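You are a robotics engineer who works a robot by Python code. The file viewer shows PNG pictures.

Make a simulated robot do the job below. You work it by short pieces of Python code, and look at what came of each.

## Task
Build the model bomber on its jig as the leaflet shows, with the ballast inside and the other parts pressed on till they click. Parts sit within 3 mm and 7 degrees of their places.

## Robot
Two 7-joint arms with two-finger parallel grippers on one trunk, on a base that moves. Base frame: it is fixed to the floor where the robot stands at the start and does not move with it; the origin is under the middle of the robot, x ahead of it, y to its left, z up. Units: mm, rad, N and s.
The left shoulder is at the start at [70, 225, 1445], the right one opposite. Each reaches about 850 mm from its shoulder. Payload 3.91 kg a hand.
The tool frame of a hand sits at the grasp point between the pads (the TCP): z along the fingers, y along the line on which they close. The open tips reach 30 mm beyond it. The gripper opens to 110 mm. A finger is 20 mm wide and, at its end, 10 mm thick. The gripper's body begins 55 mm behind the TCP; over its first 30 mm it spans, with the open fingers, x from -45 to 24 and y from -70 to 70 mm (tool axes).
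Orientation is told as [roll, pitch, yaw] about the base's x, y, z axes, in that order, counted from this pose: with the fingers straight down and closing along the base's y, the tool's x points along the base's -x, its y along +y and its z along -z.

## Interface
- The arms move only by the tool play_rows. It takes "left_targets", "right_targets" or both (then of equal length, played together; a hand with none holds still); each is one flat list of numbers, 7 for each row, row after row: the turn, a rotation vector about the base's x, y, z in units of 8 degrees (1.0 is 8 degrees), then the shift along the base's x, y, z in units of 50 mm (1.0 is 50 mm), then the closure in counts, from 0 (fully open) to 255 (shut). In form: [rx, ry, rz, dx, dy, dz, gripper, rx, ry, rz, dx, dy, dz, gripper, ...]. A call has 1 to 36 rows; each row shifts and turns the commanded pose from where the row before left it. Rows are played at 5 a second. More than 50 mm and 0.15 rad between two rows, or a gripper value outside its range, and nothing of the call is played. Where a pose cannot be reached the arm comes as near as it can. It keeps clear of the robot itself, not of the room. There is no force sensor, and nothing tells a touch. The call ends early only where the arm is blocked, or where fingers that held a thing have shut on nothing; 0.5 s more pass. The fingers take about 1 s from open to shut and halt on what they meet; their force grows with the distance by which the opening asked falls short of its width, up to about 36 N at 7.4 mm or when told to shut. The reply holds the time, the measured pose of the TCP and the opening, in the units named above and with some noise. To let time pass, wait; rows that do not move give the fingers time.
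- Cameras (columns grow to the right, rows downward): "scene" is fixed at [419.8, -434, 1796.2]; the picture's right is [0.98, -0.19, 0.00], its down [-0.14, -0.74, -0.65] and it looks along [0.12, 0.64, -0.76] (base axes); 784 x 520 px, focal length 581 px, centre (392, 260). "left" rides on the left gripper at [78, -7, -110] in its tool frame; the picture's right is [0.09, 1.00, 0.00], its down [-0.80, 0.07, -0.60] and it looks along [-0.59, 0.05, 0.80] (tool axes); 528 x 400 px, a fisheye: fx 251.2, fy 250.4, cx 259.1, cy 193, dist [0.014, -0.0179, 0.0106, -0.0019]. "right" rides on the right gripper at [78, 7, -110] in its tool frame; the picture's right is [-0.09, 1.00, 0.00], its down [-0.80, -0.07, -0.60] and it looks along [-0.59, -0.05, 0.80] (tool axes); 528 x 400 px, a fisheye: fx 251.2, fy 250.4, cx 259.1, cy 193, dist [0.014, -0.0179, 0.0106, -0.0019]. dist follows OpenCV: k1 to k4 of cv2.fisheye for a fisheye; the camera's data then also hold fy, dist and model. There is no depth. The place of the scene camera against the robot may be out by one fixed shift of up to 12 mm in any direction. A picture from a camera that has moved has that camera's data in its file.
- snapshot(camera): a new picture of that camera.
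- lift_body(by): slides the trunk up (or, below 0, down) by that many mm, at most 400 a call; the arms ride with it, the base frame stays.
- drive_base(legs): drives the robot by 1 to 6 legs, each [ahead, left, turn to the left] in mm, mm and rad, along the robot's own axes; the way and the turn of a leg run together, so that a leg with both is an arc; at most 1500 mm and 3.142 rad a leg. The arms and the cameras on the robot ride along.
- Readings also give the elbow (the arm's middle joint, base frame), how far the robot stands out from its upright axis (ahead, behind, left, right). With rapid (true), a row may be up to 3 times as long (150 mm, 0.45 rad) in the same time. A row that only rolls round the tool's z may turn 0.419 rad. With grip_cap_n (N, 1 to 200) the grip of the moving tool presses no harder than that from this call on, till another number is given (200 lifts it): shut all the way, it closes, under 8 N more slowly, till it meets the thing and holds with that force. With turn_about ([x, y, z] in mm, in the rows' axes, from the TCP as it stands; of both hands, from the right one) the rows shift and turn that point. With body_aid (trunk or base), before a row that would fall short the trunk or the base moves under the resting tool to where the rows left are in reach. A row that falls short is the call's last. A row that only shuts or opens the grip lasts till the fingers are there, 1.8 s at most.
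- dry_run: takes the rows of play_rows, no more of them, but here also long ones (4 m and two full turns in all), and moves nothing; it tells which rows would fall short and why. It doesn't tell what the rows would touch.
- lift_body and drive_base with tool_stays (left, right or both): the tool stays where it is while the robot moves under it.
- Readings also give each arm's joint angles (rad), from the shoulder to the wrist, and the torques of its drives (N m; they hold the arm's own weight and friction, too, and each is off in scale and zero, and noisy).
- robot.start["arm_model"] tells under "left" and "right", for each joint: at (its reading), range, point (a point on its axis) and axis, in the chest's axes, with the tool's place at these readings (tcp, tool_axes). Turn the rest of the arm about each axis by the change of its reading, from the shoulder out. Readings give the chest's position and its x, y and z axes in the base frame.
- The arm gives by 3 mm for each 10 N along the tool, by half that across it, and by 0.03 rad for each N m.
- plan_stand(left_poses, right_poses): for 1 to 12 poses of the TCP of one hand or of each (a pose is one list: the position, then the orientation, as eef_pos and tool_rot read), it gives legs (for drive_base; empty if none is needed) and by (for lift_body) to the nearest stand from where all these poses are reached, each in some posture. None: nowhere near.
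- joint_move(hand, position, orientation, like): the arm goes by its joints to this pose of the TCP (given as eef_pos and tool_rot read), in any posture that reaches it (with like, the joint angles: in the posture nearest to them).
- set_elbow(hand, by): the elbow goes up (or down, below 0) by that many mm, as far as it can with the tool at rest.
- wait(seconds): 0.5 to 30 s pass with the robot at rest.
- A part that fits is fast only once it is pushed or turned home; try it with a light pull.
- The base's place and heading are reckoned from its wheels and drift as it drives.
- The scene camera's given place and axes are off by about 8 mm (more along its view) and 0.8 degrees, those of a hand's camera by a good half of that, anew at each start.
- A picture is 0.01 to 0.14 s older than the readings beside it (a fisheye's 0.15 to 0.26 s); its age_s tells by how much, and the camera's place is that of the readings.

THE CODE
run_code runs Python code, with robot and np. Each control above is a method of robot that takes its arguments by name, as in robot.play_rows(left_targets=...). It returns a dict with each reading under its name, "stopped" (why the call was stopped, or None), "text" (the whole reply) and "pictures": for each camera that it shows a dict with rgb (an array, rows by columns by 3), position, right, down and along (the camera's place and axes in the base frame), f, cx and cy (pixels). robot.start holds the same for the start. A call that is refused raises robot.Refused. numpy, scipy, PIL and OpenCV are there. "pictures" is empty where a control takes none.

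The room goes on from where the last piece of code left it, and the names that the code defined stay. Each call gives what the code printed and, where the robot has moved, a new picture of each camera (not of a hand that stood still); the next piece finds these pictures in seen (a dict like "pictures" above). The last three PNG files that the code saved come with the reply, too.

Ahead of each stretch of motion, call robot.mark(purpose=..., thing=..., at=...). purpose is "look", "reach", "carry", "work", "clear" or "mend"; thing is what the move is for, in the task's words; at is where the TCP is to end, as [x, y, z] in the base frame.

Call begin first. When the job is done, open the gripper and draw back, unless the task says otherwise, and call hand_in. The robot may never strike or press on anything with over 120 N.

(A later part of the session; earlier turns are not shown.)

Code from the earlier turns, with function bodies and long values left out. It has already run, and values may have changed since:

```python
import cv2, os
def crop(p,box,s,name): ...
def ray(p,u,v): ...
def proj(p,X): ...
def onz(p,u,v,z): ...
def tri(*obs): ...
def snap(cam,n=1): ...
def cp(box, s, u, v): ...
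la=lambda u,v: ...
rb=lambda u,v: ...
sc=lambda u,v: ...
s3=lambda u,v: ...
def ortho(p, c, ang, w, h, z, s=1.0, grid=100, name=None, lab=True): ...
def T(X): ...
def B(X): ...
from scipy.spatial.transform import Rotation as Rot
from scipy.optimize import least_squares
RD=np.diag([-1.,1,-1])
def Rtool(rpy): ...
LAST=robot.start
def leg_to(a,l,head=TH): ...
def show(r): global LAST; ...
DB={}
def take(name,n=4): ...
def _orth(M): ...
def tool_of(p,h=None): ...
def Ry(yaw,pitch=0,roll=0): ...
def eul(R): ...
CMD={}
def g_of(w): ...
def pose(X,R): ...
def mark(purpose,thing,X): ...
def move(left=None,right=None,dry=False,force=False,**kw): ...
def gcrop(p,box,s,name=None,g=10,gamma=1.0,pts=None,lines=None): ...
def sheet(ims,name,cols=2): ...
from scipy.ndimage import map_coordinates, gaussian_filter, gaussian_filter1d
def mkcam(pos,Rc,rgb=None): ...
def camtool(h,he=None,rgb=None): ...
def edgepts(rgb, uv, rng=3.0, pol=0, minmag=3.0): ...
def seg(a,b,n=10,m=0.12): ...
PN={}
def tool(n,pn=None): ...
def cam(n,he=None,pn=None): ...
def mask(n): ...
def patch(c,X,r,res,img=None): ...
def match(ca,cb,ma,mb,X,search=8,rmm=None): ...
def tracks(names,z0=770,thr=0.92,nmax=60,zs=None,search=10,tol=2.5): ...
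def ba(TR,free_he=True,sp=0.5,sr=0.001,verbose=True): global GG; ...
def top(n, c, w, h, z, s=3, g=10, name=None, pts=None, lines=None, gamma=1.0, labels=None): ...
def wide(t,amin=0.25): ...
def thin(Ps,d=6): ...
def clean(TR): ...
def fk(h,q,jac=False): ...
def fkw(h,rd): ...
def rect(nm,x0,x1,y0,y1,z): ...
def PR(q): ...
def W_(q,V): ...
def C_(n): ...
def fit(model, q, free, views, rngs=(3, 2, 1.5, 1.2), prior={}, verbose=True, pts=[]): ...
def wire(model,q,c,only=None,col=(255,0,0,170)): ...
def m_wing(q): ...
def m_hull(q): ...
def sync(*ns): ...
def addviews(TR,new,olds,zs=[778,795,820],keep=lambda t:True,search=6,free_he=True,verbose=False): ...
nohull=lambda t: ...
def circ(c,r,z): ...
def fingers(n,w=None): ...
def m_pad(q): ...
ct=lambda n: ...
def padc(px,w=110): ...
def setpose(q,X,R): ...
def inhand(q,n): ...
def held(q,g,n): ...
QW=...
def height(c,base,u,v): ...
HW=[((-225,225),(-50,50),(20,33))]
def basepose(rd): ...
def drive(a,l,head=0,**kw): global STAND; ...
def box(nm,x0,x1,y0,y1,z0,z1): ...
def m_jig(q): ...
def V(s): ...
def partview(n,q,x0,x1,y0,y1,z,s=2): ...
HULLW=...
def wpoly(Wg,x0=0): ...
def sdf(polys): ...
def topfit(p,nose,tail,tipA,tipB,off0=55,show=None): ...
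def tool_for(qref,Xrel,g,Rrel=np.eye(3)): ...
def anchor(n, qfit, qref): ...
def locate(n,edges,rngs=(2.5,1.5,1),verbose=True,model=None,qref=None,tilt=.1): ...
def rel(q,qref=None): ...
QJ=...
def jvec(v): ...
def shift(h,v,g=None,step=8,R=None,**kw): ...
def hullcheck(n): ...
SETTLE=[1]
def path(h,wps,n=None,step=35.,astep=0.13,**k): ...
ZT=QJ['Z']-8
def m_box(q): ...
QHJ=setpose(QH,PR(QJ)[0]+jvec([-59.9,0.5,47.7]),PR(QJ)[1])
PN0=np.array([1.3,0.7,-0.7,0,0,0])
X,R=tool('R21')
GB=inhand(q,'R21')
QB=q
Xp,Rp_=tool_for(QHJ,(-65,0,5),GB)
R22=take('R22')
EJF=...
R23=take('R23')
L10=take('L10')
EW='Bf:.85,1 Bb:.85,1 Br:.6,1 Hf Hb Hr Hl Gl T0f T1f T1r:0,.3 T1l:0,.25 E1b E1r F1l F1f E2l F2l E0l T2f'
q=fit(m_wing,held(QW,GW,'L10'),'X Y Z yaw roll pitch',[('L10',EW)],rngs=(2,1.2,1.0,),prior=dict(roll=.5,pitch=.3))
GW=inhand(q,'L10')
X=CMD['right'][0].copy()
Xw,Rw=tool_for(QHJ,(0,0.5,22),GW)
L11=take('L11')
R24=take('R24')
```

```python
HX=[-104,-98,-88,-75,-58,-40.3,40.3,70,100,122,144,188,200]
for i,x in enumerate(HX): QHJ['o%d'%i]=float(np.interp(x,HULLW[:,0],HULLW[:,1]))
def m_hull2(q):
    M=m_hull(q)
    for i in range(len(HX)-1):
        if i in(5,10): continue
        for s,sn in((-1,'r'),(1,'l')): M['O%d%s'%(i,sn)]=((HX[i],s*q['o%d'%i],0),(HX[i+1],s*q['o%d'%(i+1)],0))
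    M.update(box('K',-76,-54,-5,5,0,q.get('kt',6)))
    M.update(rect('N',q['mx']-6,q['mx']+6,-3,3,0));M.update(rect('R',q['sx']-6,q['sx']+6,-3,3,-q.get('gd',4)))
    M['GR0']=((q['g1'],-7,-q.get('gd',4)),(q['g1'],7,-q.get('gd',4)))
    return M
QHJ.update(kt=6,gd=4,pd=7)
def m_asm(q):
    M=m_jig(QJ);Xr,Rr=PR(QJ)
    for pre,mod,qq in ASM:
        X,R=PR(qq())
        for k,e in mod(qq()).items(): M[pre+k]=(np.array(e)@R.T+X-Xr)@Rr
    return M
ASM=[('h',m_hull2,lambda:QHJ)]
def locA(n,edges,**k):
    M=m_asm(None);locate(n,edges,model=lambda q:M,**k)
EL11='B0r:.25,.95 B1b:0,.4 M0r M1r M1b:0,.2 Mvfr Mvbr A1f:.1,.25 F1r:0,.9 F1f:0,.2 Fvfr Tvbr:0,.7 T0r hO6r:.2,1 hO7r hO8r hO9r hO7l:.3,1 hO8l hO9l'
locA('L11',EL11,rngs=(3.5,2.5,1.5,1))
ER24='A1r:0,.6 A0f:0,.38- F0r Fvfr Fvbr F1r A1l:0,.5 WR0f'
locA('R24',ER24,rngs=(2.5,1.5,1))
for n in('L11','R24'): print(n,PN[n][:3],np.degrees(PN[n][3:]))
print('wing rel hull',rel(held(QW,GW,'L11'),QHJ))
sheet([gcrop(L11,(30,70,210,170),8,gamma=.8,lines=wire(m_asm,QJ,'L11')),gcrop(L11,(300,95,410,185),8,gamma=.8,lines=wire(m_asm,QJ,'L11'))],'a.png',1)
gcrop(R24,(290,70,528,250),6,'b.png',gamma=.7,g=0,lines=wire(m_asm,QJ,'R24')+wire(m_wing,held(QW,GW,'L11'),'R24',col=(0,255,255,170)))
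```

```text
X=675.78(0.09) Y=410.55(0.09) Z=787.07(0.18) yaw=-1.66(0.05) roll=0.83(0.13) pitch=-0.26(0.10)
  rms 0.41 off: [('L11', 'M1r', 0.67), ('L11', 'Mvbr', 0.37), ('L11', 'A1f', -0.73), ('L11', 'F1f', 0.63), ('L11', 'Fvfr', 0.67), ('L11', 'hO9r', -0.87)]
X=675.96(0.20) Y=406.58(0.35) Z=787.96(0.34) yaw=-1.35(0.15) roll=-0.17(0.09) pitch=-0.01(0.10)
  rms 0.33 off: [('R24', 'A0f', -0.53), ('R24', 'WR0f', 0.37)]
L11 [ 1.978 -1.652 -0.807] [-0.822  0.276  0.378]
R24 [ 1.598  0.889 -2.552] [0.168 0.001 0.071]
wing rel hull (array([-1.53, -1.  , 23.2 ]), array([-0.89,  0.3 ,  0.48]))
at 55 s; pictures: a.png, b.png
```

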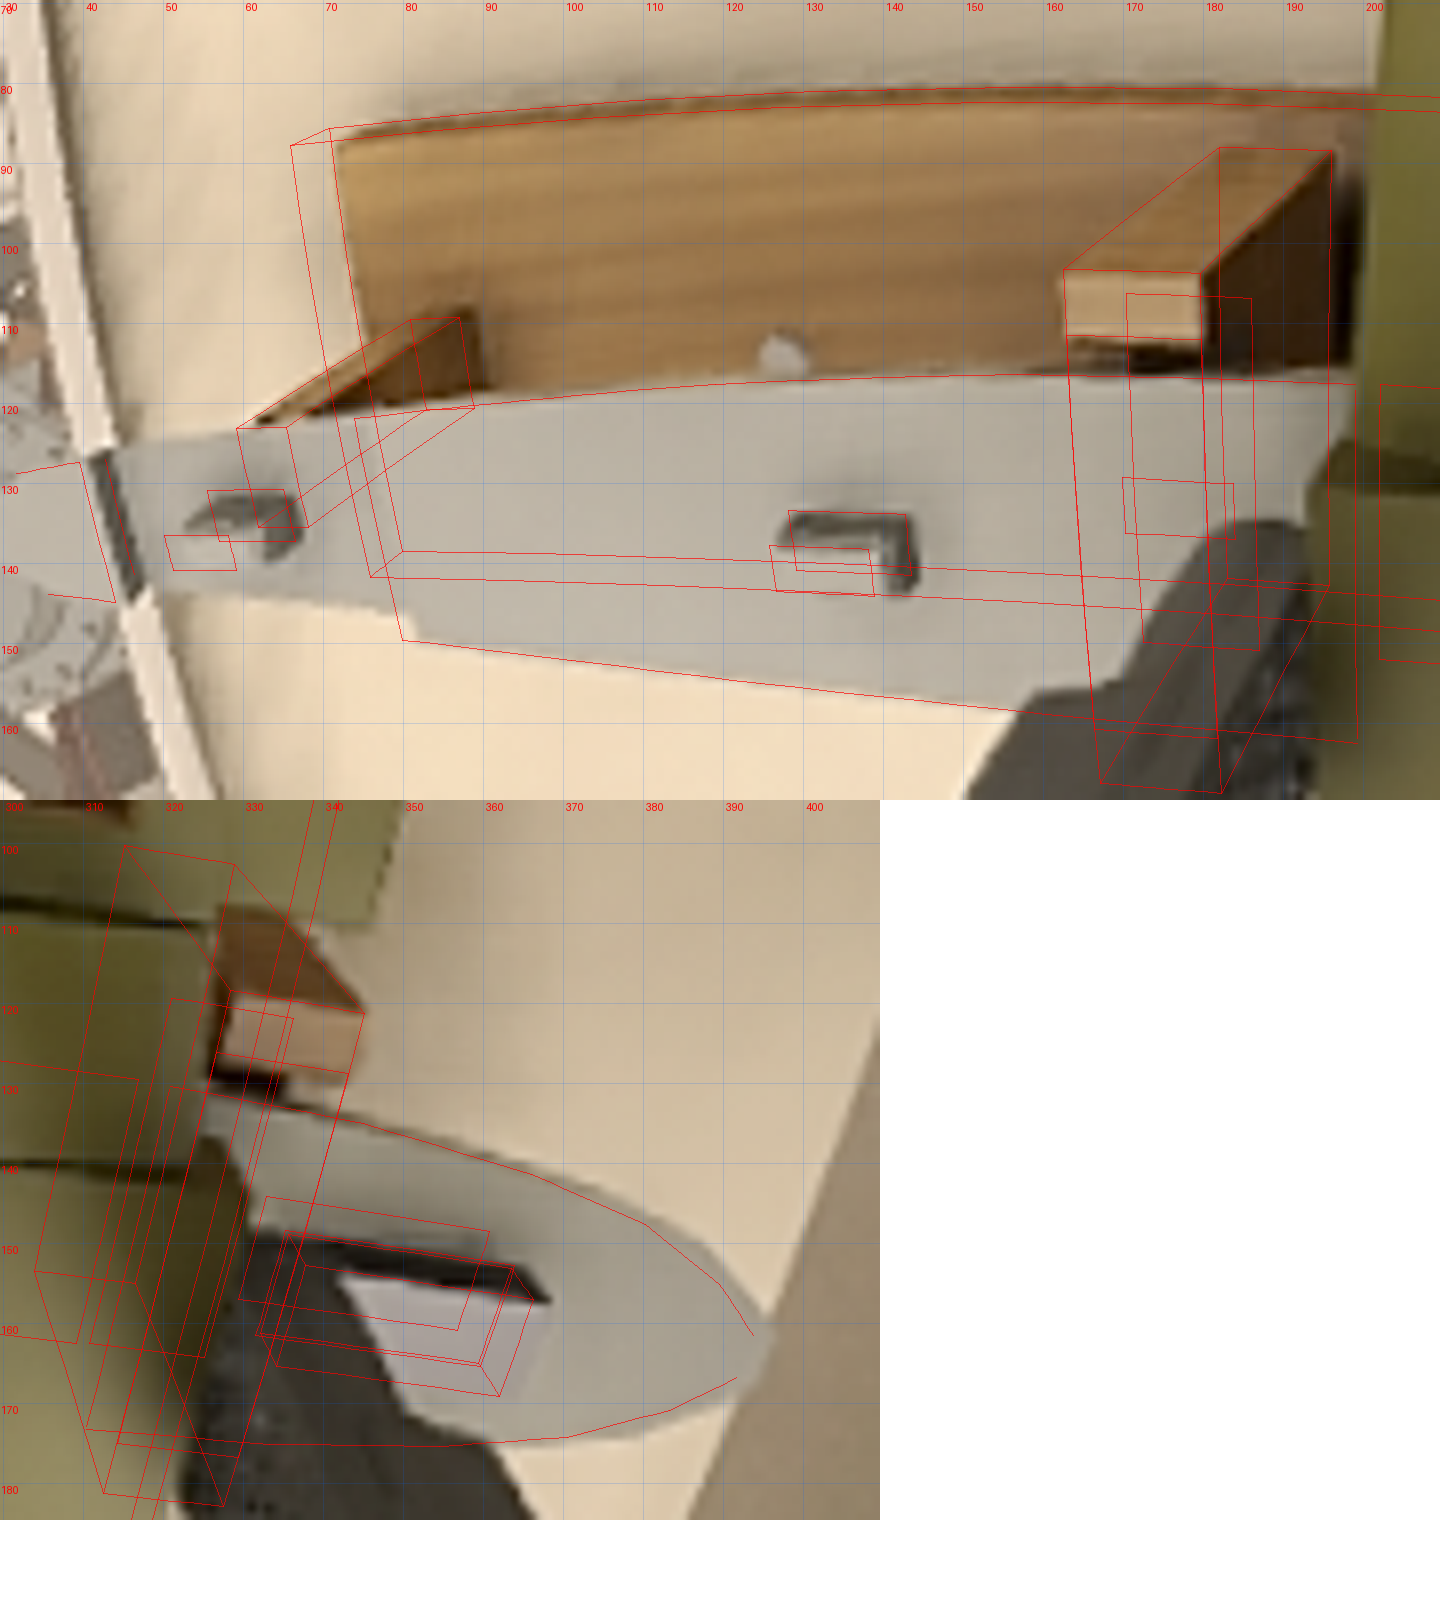

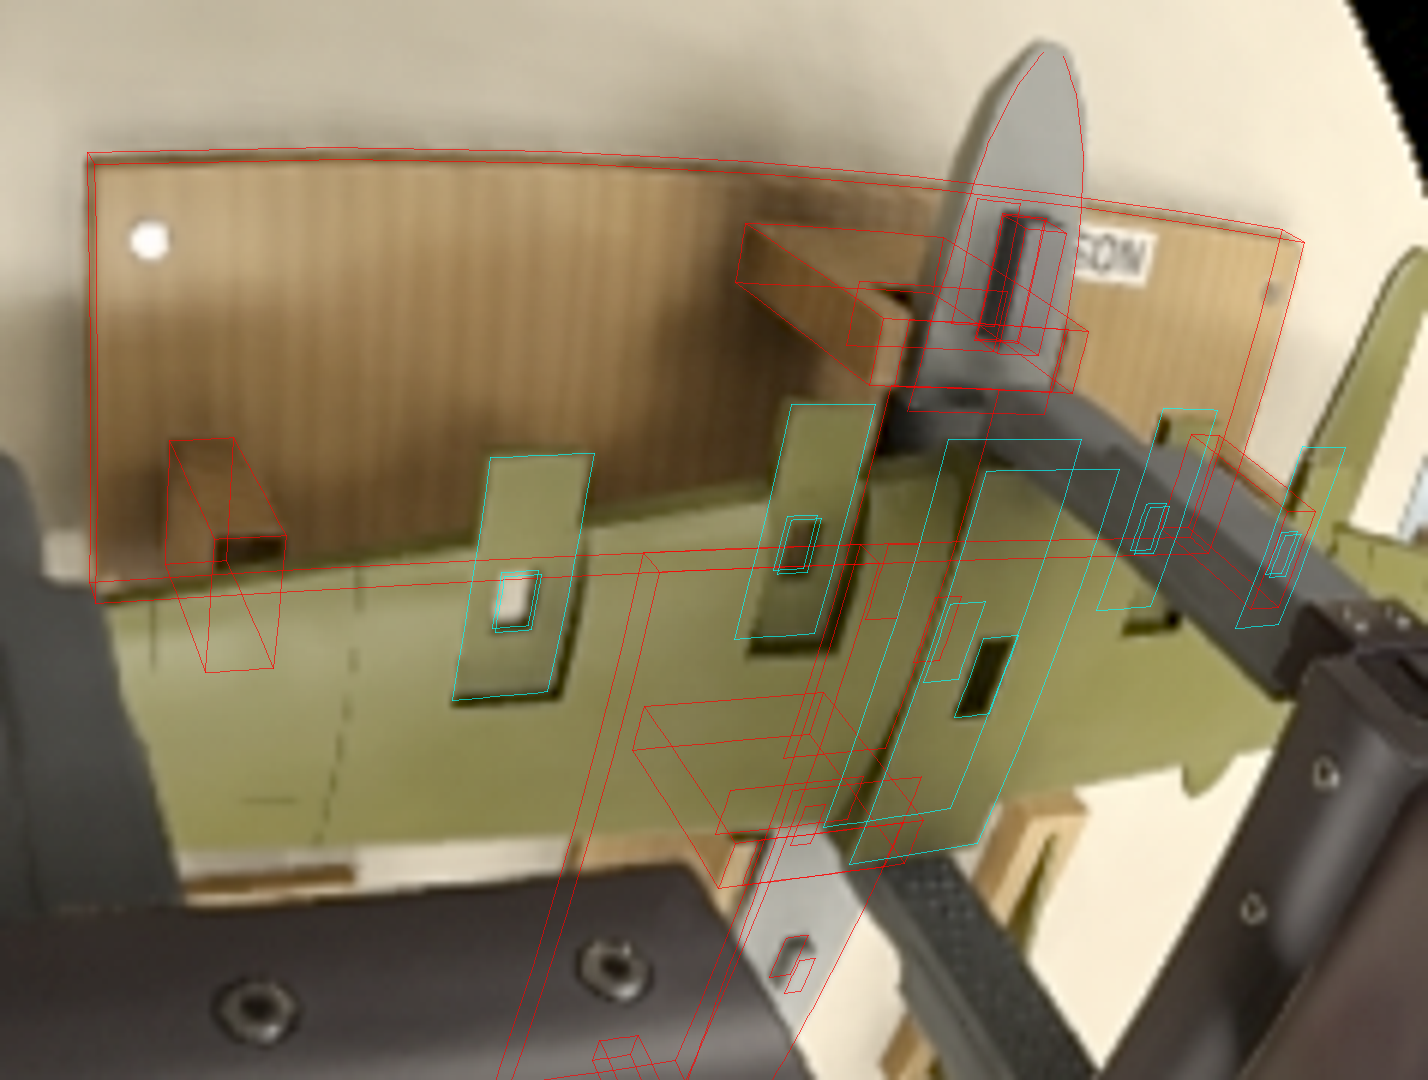

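```python
X=CMD['left'][0].copy();Rn=Rot.from_rotvec(np.radians([0.18,-0.1,0])).as_matrix()@Ry(88.52-0.35)
SETTLE[0]=3
move(left=[(X+jvec([1.1,1.1,-3]),Rn,None),(X+jvec([1.1,1.1,-12.5]),None,None)],step=3)
L12=take('L12');L12['held']=HW;PN['L12']=PN['L11'].copy();R25=take('R25');DB['R25']['tool']=DB['R24']['tool'];PN['R25']=PN['R24'].copy()
locA('L12',EL11,rngs=(3.5,2.5,1.5,1));print('wing rel hull',rel(held(QW,GW,'L12'),QHJ))
q=fit(m_wing,held(QW,GW,'L12'),'X Y Z yaw roll pitch',[('L12',EW)],rngs=(2,1.2,1.0,),prior=dict(roll=.5,pitch=.3));inhand(q,'L12')
gcrop(R25,(290,70,528,250),5,'b.png',gamma=.7,g=0,lines=wire(m_wing,held(QW,GW,'L12'),'R25',col=(0,255,255,170)))
```

```text
6 rows: every row is in reach
left t=56.5 cmd [618.3 410.8 864.3] [-0.09 -0.18 88.17] | read [616.4 409.9 867.9] w 79.4
   q [-0.042, -0.052, -0.682, 1.496, 0.761, -1.463, 1.248] tau [4.89, -6.11, -1.07, 8.32, 0.03, -0.09, -0.14] elb [ 289.  519. 1105.] trunk 40.0
EXTRA ["left joints allow a turn about the tool's z of: [6.283, -0.524]"]
X=675.81(0.07) Y=408.37(0.08) Z=788.19(0.15) yaw=-1.58(0.04) roll=0.77(0.12) pitch=-0.16(0.08)
  rms 0.43 off: [('L12', 'M1r', 0.59), ('L12', 'Mvbr', 0.48), ('L12', 'A1f', -0.49), ('L12', 'Fvfr', 0.79), ('L12', 'T0r', -0.36), ('L12', 'hO8r', -0.36), ('L12', 'hO9r', -0.7)]
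wing rel hull (array([-0.26,  0.3 , 10.69]), array([-0.9 ,  0.44, -0.06]))
X=617.24(0.06) Y=410.20(0.06) Z=844.35(0.13) yaw=-1.44(0.06) roll=-1.13(0.14) pitch=0.77(0.21)
  rms 0.32 off: [('L12', 'T1f', 0.37), ('L12', 'T1l', -0.55), ('L12', 'E1b', -0.43), ('L12', 'E2l', -0.52), ('L12', 'F2l', 0.53)]
in hand: origin [-0.53 -0.06 21.15] rpy [ -0.58   0.96 -89.9 ]
at 57 s; pictures: scene, left, b.png
```

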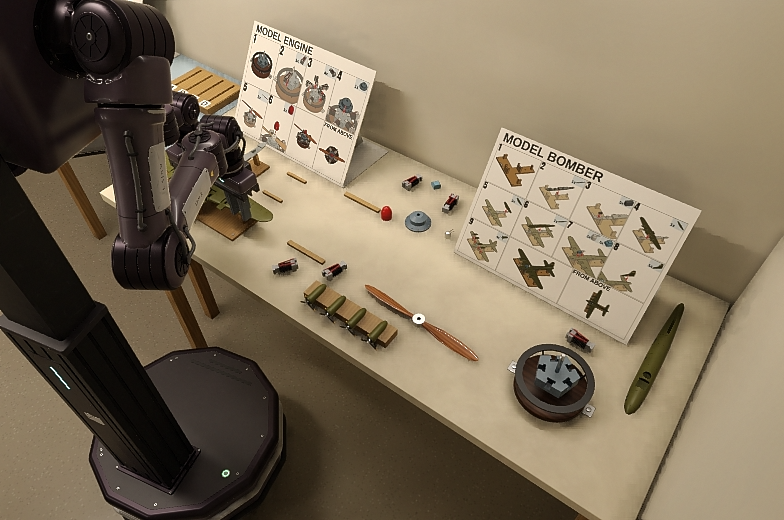

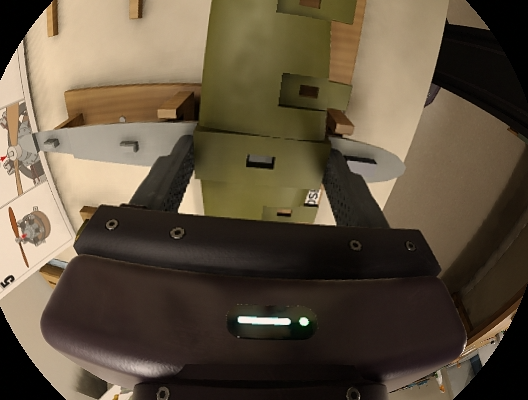

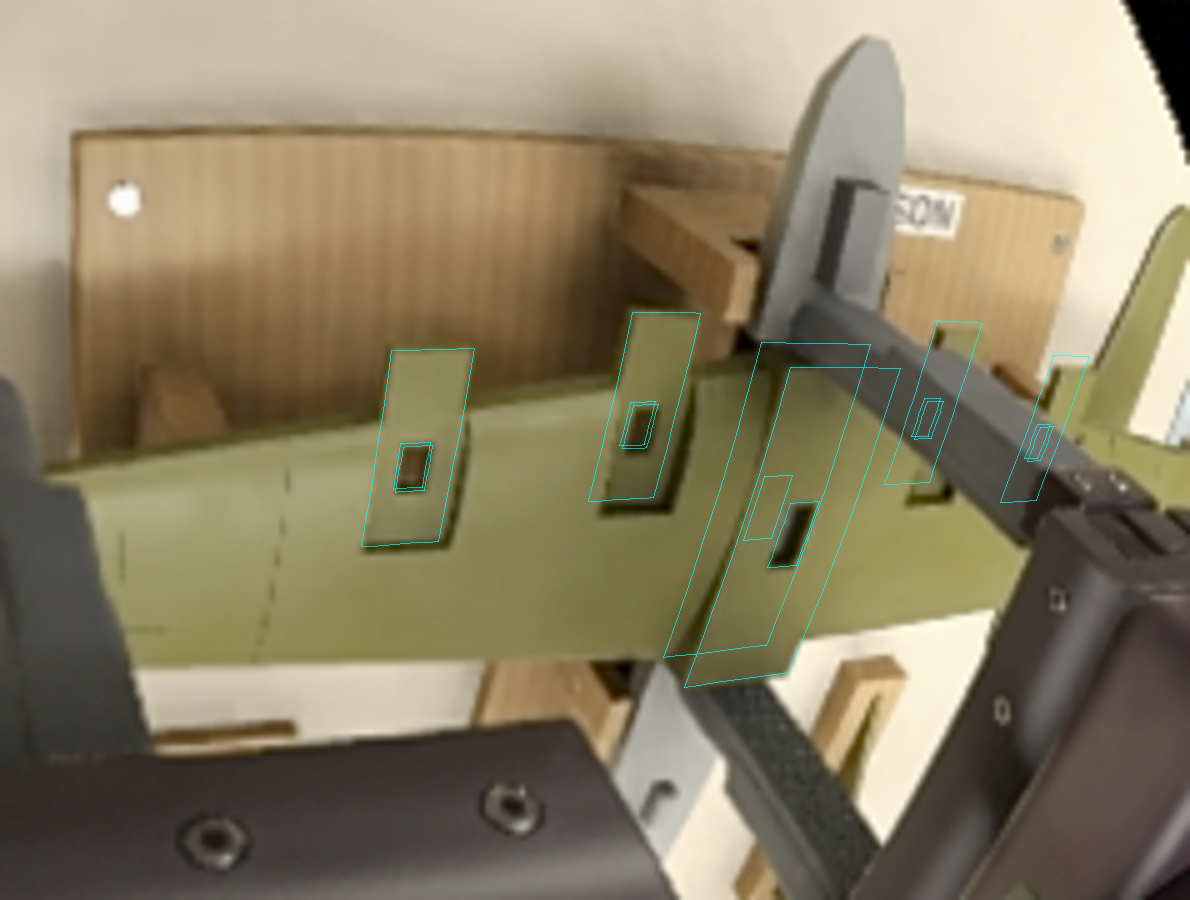

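```python
X=CMD['left'][0].copy()
SETTLE[0]=0
move(left=[(X+jvec([0,0,-2.2]),None,None)],step=3)
move(left=[(None,None,g_of(85))],quiet=True)
mark('work','wing',X+[0,0,-2])
SETTLE[0]=3
move(left=[(X+jvec([0,0,13]),None,None)],step=8)
L13=take('L13');PN['L13']=PN['L11'].copy();R26=take('R26');DB['R26']['tool']=DB['R24']['tool'];PN['R26']=PN['R24'].copy()
QWJ=setpose(QW,*PR(QHJ))
gcrop(R26,(290,70,528,250),5,'b.png',gamma=.7,g=0,lines=wire(m_wing,QWJ,'R26',col=(0,255,255,120)))
```

```text
1 rows: every row is in reach
left t=56.9 cmd [618.3 410.8 862.1] [-0.09 -0.18 88.17] | read [616.5 409.7 867.6] w 79.4
   q [-0.037, -0.054, -0.682, 1.489, 0.761, -1.468, 1.25] tau [3.52, -6.22, -1.97, 6.67, -0.2, 0.2, -0.08] elb [ 291.  519. 1105.] trunk 40.0
EXTRA ["left joints allow a turn about the tool's z of: [6.283, -0.524]"]
1 rows: every row is in reach
EXTRA ["left joints allow a turn about the tool's z of: [6.283, -0.524]"]
3 rows: every row is in reach
left t=59.1 cmd [618.3 410.8 877.3] [-0.09 -0.18 88.17] | read [615.6 411.  877.9] w 85.0
   q [-0.021, -0.024, -0.719, 1.529, 0.785, -1.517, 1.258] tau [5.82, -6.27, -0.62, 8.39, -0.01, -0.04, -0.12] elb [ 294.  527. 1104.] trunk 40.0
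EXTRA ["left joints allow a turn about the tool's z of: [6.283, -0.873]"]
at 59 s; pictures: scene, left, b.png
```

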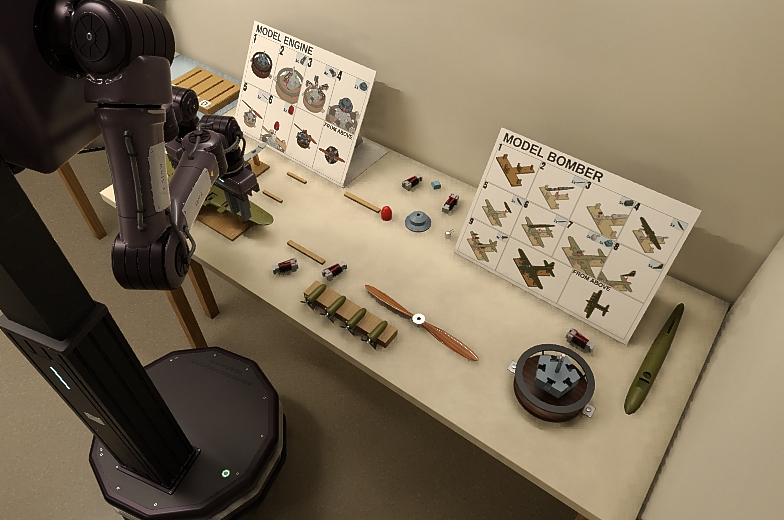

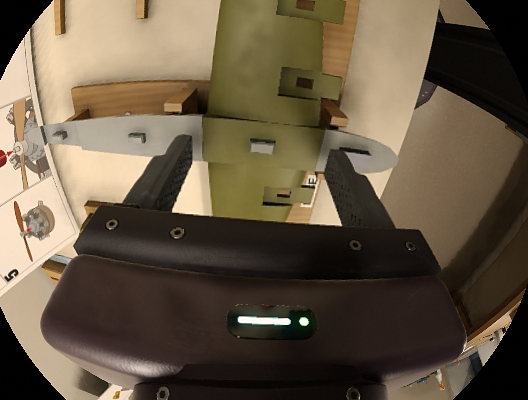

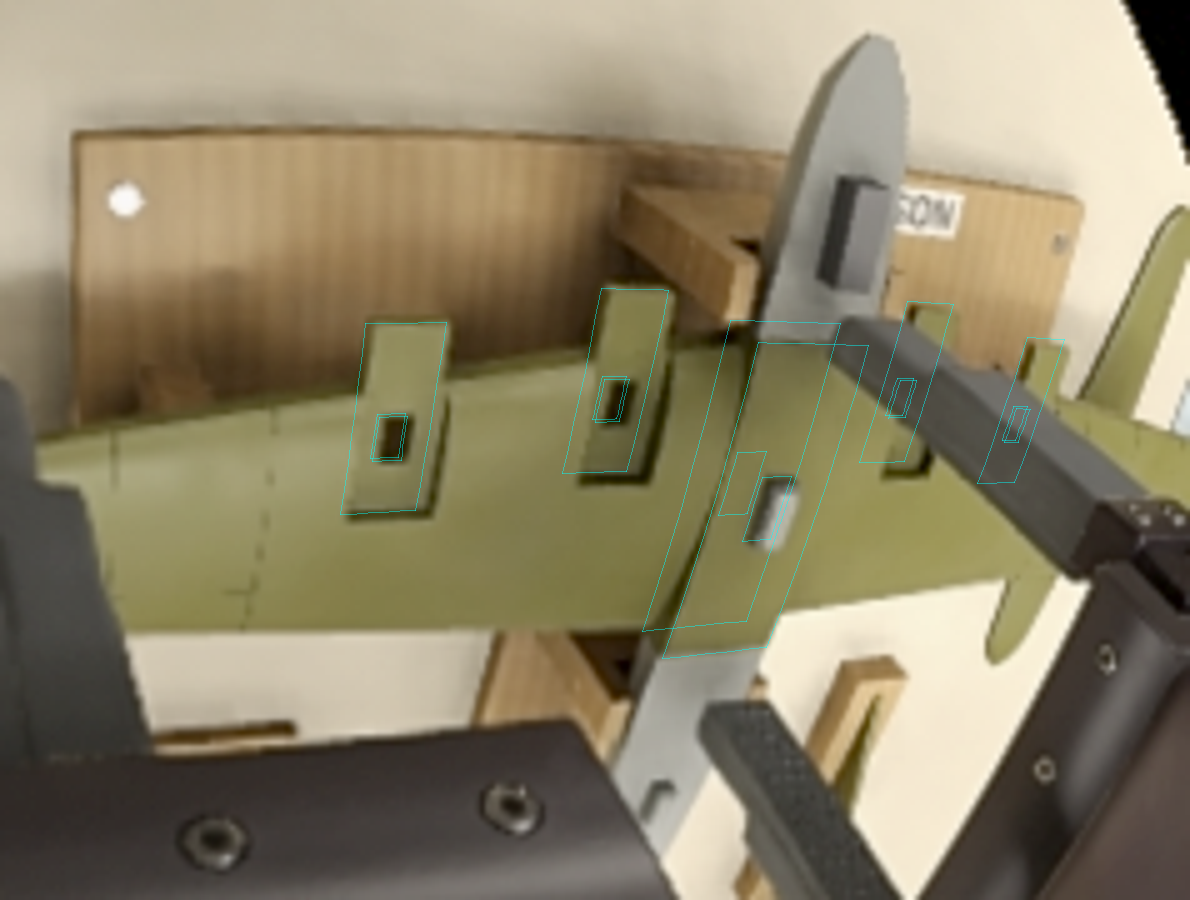

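```python
def takeR(n,ref='R24'):
    p=take(n,6);p['tool']=DB[ref]['tool'];PN[n]=PN[ref].copy();return p
X=CMD['left'][0].copy()
SETTLE[0]=0
move(left=[(X+[0,0,-5],None,g_of(28))],n=4)
SETTLE[0]=3
move(left=[([X[0]-0.6,X[1],849.0],None,None)],step=5)
R27=takeR('R27');L14=take('L14');PN['L14']=PN['L11'].copy()
def lk(a,b,boxes):
    A=cv2.cvtColor(DB[a]['rgb'],cv2.COLOR_RGB2GRAY).astype(np.float32);Bq=cv2.cvtColor(DB[b]['rgb'],cv2.COLOR_RGB2GRAY).astype(np.float32)
    hp=lambda I:cv2.GaussianBlur(np.log(I+8),(0,0),.8)-cv2.GaussianBlur(np.log(I+8),(0,0),3);A,Bq=hp(A),hp(Bq)
    for nm,(u0,v0,u1,v1) in boxes.items():
        vv,uu=np.mgrid[v0:v1,u0:u1];s=least_squares(lambda x:(map_coordinates(Bq,[vv+x[1],uu+x[0]],order=3)*x[2]-A[v0:v1,u0:u1]).ravel(),[0.01,0.01,1.],diff_step=None)
        print(nm,s.x[:2].round(2),end=' | ')
    print()
BX=dict(outer=(362,146,390,190),inner=(412,138,434,182),nose=(445,75,472,100),screw=(308,103,322,117),tip=(240,178,275,215))
lk('R26','R27',BX);lk('R25','R26',{k:BX[k] for k in('nose','screw')})
sheet([gcrop(L13,(175,95,345,180),8,gamma=.8),gcrop(L14,(175,105,345,190),8,gamma=.8)],'a.png',1)
```

```text
4 rows: every row is in reach
left t=60.7 cmd [618.3 410.8 872.3] [-0.09 -0.18 88.17] | read [616.7 409.3 873.9] w 28.2
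   q [-0.03, -0.038, -0.703, 1.515, 0.777, -1.491, 1.251] tau [5.57, -5.46, -1.01, 9.04, 0.0, -0.06, -0.11] elb [ 292.  522. 1107.] trunk 40.0
EXTRA ["left joints allow a turn about the tool's z of: [6.283, -0.698]"]
6 rows: every row is in reach
left t=62.6 cmd [617.7 410.8 849. ] [-0.09 -0.18 88.17] | read [616.7 409.2 867.4] w 28.6
   q [-0.03, -0.068, -0.67, 1.471, 0.757, -1.461, 1.239] tau [-3.03, -2.59, -2.56, -2.11, -0.76, 0.81, -0.06] elb [ 295.  513. 1106.] trunk 40.0
EXTRA ["left joints allow a turn about the tool's z of: [6.283, -0.175]"]
outer [-1.41  1.13] | inner [-1.65  1.12] | nose [-0.85  1.67] | screw [-0.4   1.36] | tip [-0.11  0.65] | 
nose [ 0.48 -0.25] | screw [ 0.08 -0.07] |
at 63 s; pictures: scene, left, a.png
```

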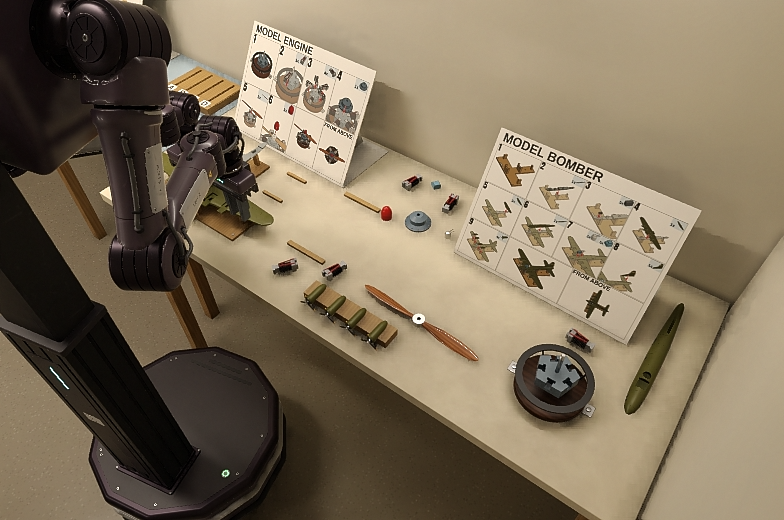

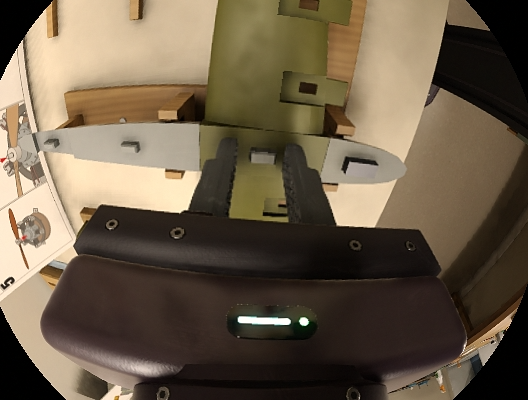

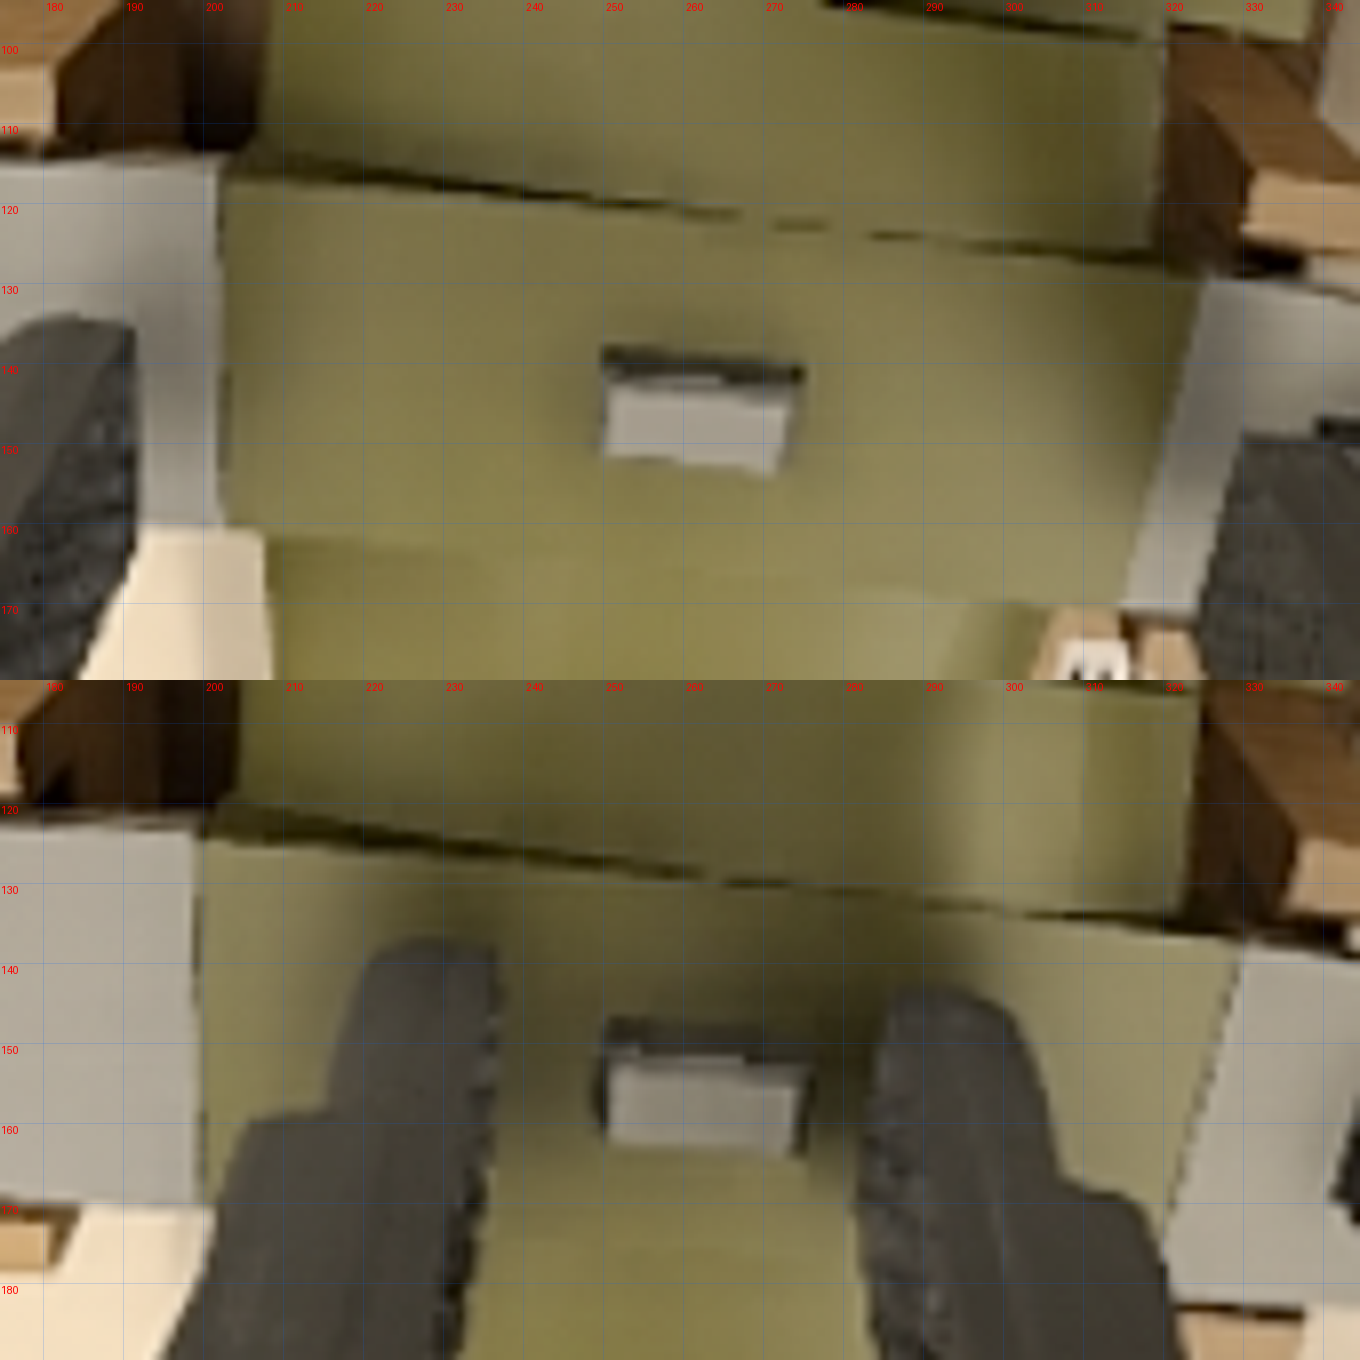

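```python
X=CMD['left'][0].copy();X[2]=876
mark('work','wing',X+jvec([2.8,69,-24]))
SETTLE[0]=3
move(left=[(X,None,None),(X+jvec([1,30,2]),None,g_of(70)),(X+jvec([2.8,69,-2]),None,g_of(82))],step=20)
R28=takeR('R28');L15=take('L15');PN['L15']=PN['L11'].copy()
lk('R26','R28',BX)
gcrop(L15,(0,0,528,260),2.9,'a.png',gamma=.8,g=20,lines=wire(m_wing,QWJ,'L15')+wire(m_jig,QJ,'L15',col=(0,0,255,150)))
```

```text
6 rows: every row is in reach
left t=64.5 cmd [622.1 479.7 874. ] [-0.09 -0.18 88.17] | read [619.3 479.1 875.1] w 82.4
   q [-0.075, -0.002, -0.517, 1.585, 0.716, -1.504, 1.126] tau [6.45, -3.85, -1.27, 8.29, 0.08, -0.08, -0.07] elb [ 278.  538. 1102.] trunk 40.0
EXTRA ["left joints allow a turn about the tool's z of: [6.283, -1.047]"]
outer [-0.04 -0.55] | inner [-0.27 -0.53] | nose [ 0.01 -0.15] | screw [-0.23 -0.41] | tip [ 0.15 -0.63] |
at 65 s; pictures: scene, left, a.png
```

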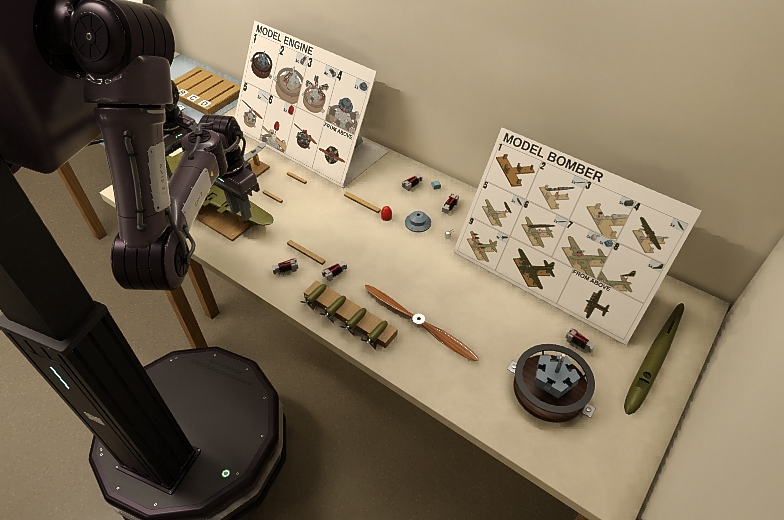

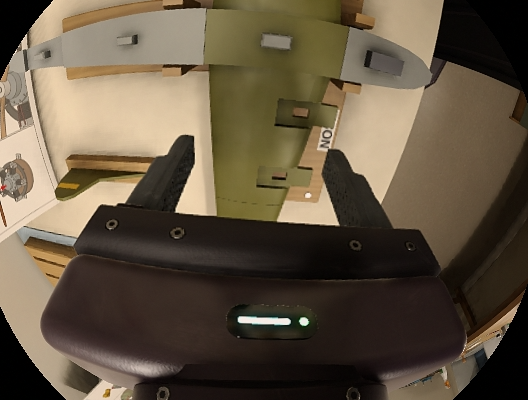

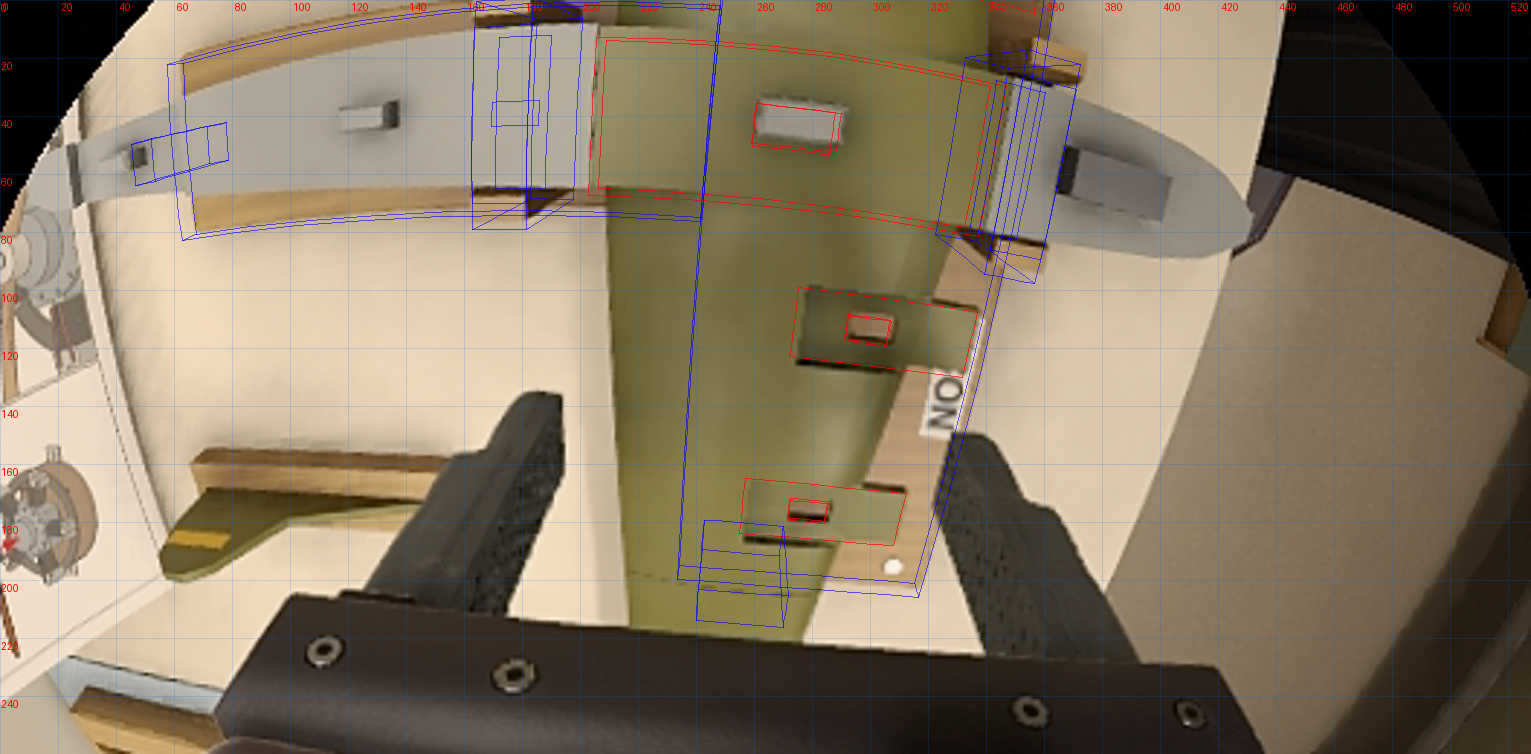

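```python
q=fit(m_wing,QWJ,'X Y Z yaw',[('L15','Bf Bb E2f E2b E2r E2l E3f E3b E3r E3l T2f T3f T2l:0,.25 T3l:0,.25')],rngs=(2.5,1.5,1))
X,R=tool('L15');Xq,Rq=PR(q);d=Rq.T@(X-Xq);print(d)
X=CMD['left'][0]+jvec([2.2-d[0],69-d[1],0])
SETTLE[0]=0
move(left=[(X+[0,0,-6],None,None),(X+[0,0,-21],None,g_of(78))],step=10)
SETTLE[0]=1
move(left=[(None,None,255)],grip_cap_n=12)
R29=takeR('R29');L16=take('L16')
SETTLE[0]=3
shift('left',[0,0,3.5])
R30=takeR('R30');L17=take('L17')
lk('R28','R29',BX);lk('R29','R30',BX)
lk('L16','L17',dict(tenon=(255,25,300,65),ballast=(365,45,435,95),mid=(95,30,135,60),eng=(275,110,340,150),fin=(40,160,130,215)))
```

```text
X=616.93(0.06) Y=407.40(0.11) Z=835.99(0.19) yaw=-1.72(0.06)
  rms 0.37 off: [('L15', 'E2f', -0.38), ('L15', 'E2l', -0.67), ('L15', 'E3l', 0.67)]
[ 1.568 69.425 38.095]
4 rows: every row is in reach
left t=65.6 cmd [622.7 479.3 853. ] [-0.09 -0.18 88.17] | read [620.7 477.4 855.4] w 79.3
   q [-0.082, -0.049, -0.469, 1.515, 0.684, -1.436, 1.112] tau [5.53, -4.32, -1.18, 9.01, -0.02, -0.02, -0.15] elb [ 281.  523. 1104.] trunk 40.0
EXTRA ["left joints allow a turn about the tool's z of: [6.283, -0.698]"]
1 rows: every row is in reach
left t=67.6 cmd [622.7 479.3 853. ] [-0.09 -0.18 88.17] | read [620.4 477.4 855.1] w 67.5
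   q [-0.087, -0.049, -0.468, 1.52, 0.684, -1.426, 1.11] tau [6.02, -4.27, -1.11, 8.79, 0.01, -0.13, -0.11] elb [ 280.  524. 1104.] trunk 40.0
EXTRA ["left joints allow a turn about the tool's z of: [6.283, -0.698]"]
1 rows: every row is in reach
left t=68.5 cmd [622.7 479.3 856.5] [-0.09 -0.18 88.17] | read [620.4 478.1 857. ] w 67.5
   q [-0.086, -0.044, -0.473, 1.531, 0.688, -1.438, 1.11] tau [5.99, -4.29, -0.18, 8.6, 0.1, 0.11, -0.06] elb [ 279.  522. 1107.] trunk 40.0
EXTRA ["left joints allow a turn about the tool's z of: [6.283, -0.698]"]
outer [0.11 0.51] | inner [0.11 0.61] | nose [0.44 0.58] | screw [0.39 0.24] | tip [0.01 0.15] | 
outer [0.64 0.15] | inner [1.12 0.74] | nose [1.9  0.57] | screw [ 0.15 -0.1 ] | tip [ 0.14 -0.96] | 
tenon [-0.1  -0.69] | ballast [-0.74 -0.69] | mid [ 0.9  -0.75] | eng [-0.06 -0.15] | fin [ 1.42 -1.36] |
at 69 s; pictures: scene, left
```

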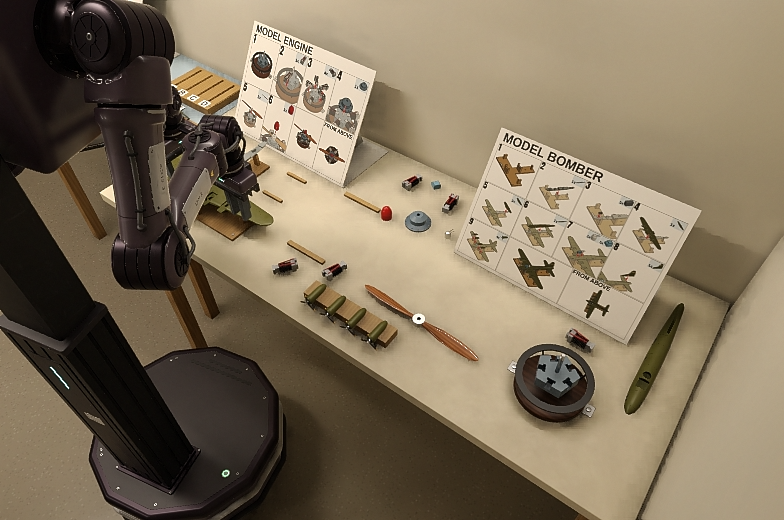

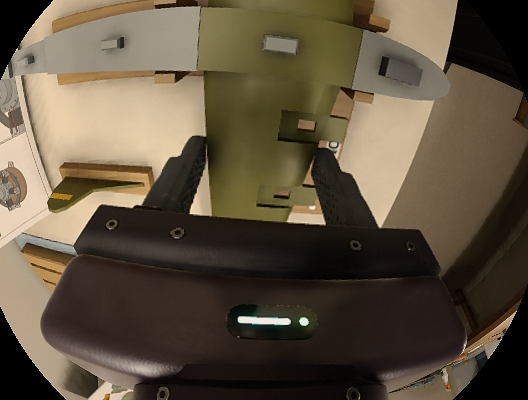

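```python
SETTLE[0]=0
shift('left',[0,0,-4.2])
mark('clear','wing',CMD['left'][0]+[0,0,35])
move(left=[(None,None,g_of(80))],quiet=True,grip_cap_n=200)
def m_tail(q):
    M=rect('H',-q['hl']/2,q['hl']/2,-q['hw']/2,q['hw']/2,q['t']);M.update(rect('G',-q['hl']/2,q['hl']/2,-q['hw']/2,q['hw']/2,0))
    for s,sn in((-1,'r'),(1,'l')):
        M['L'+sn]=((q['l0'],0,q['zl']),(q['l1'],s*70,q['zl']));M['T'+sn]=((q['t0'],0,q['zl']),(q['t1'],s*70,q['zl']));M['E'+sn]=((q['ex']-4,s*q['sp'],1),(q['ex']+4,s*q['sp'],1))
    return M
QT=dict(X=642,Y=613.5,Z=ZT,roll=0,pitch=0,yaw=85,hl=12.6,hw=6.6,t=4,l0=-22,l1=-10,t0=21,t1=19.5,zl=1,ex=6,sp=88)
QT=fit(m_tail,QT,'X Y yaw l0 l1 t0 t1 sp',[('R9','Lr:.25,1 Ll:.35,1 Tr Tl Er El'),('R10','Lr Ll Tr Tl Er El Gb'),('R11','Lr Ll Tr Tl Er El Gb'),('R13','Lr Ll Tr Tl Er El Gb')],rngs=(3,2,1.2))
sheet([top(n,(641,613),70,190,ZT+2,6,10,lines=[W_(QT,np.array(e)) for e in m_tail(QT).values()]) for n in('R10','R11','R13')],'a.png',3)
gcrop(DB['R21'],(330,100,528,330),5,'b.png')
```

```text
1 rows: every row is in reach
left t=69.2 cmd [622.7 479.3 852.3] [-0.09 -0.18 88.17] | read [620.4 478.  854. ] w 67.5
   q [-0.086, -0.051, -0.468, 1.517, 0.684, -1.426, 1.11] tau [6.65, -4.73, -1.05, 9.26, -0.08, 0.15, -0.07] elb [ 278.  519. 1106.] trunk 40.0
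EXTRA ["left joints allow a turn about the tool's z of: [6.283, -0.698]"]
1 rows: every row is in reach
EXTRA ["left joints allow a turn about the tool's z of: [6.283, -0.698]"]
X=642.36(0.11) Y=612.79(0.19) yaw=84.21(0.10) l0=-22.96(0.26) l1=-8.88(0.25) t0=21.74(0.28) t1=19.60(0.28) sp=89.50(0.11)
  rms 0.12 off: [('R11', 'Er', -0.37)]
at 70 s; pictures: scene, left, a.png, b.png
```

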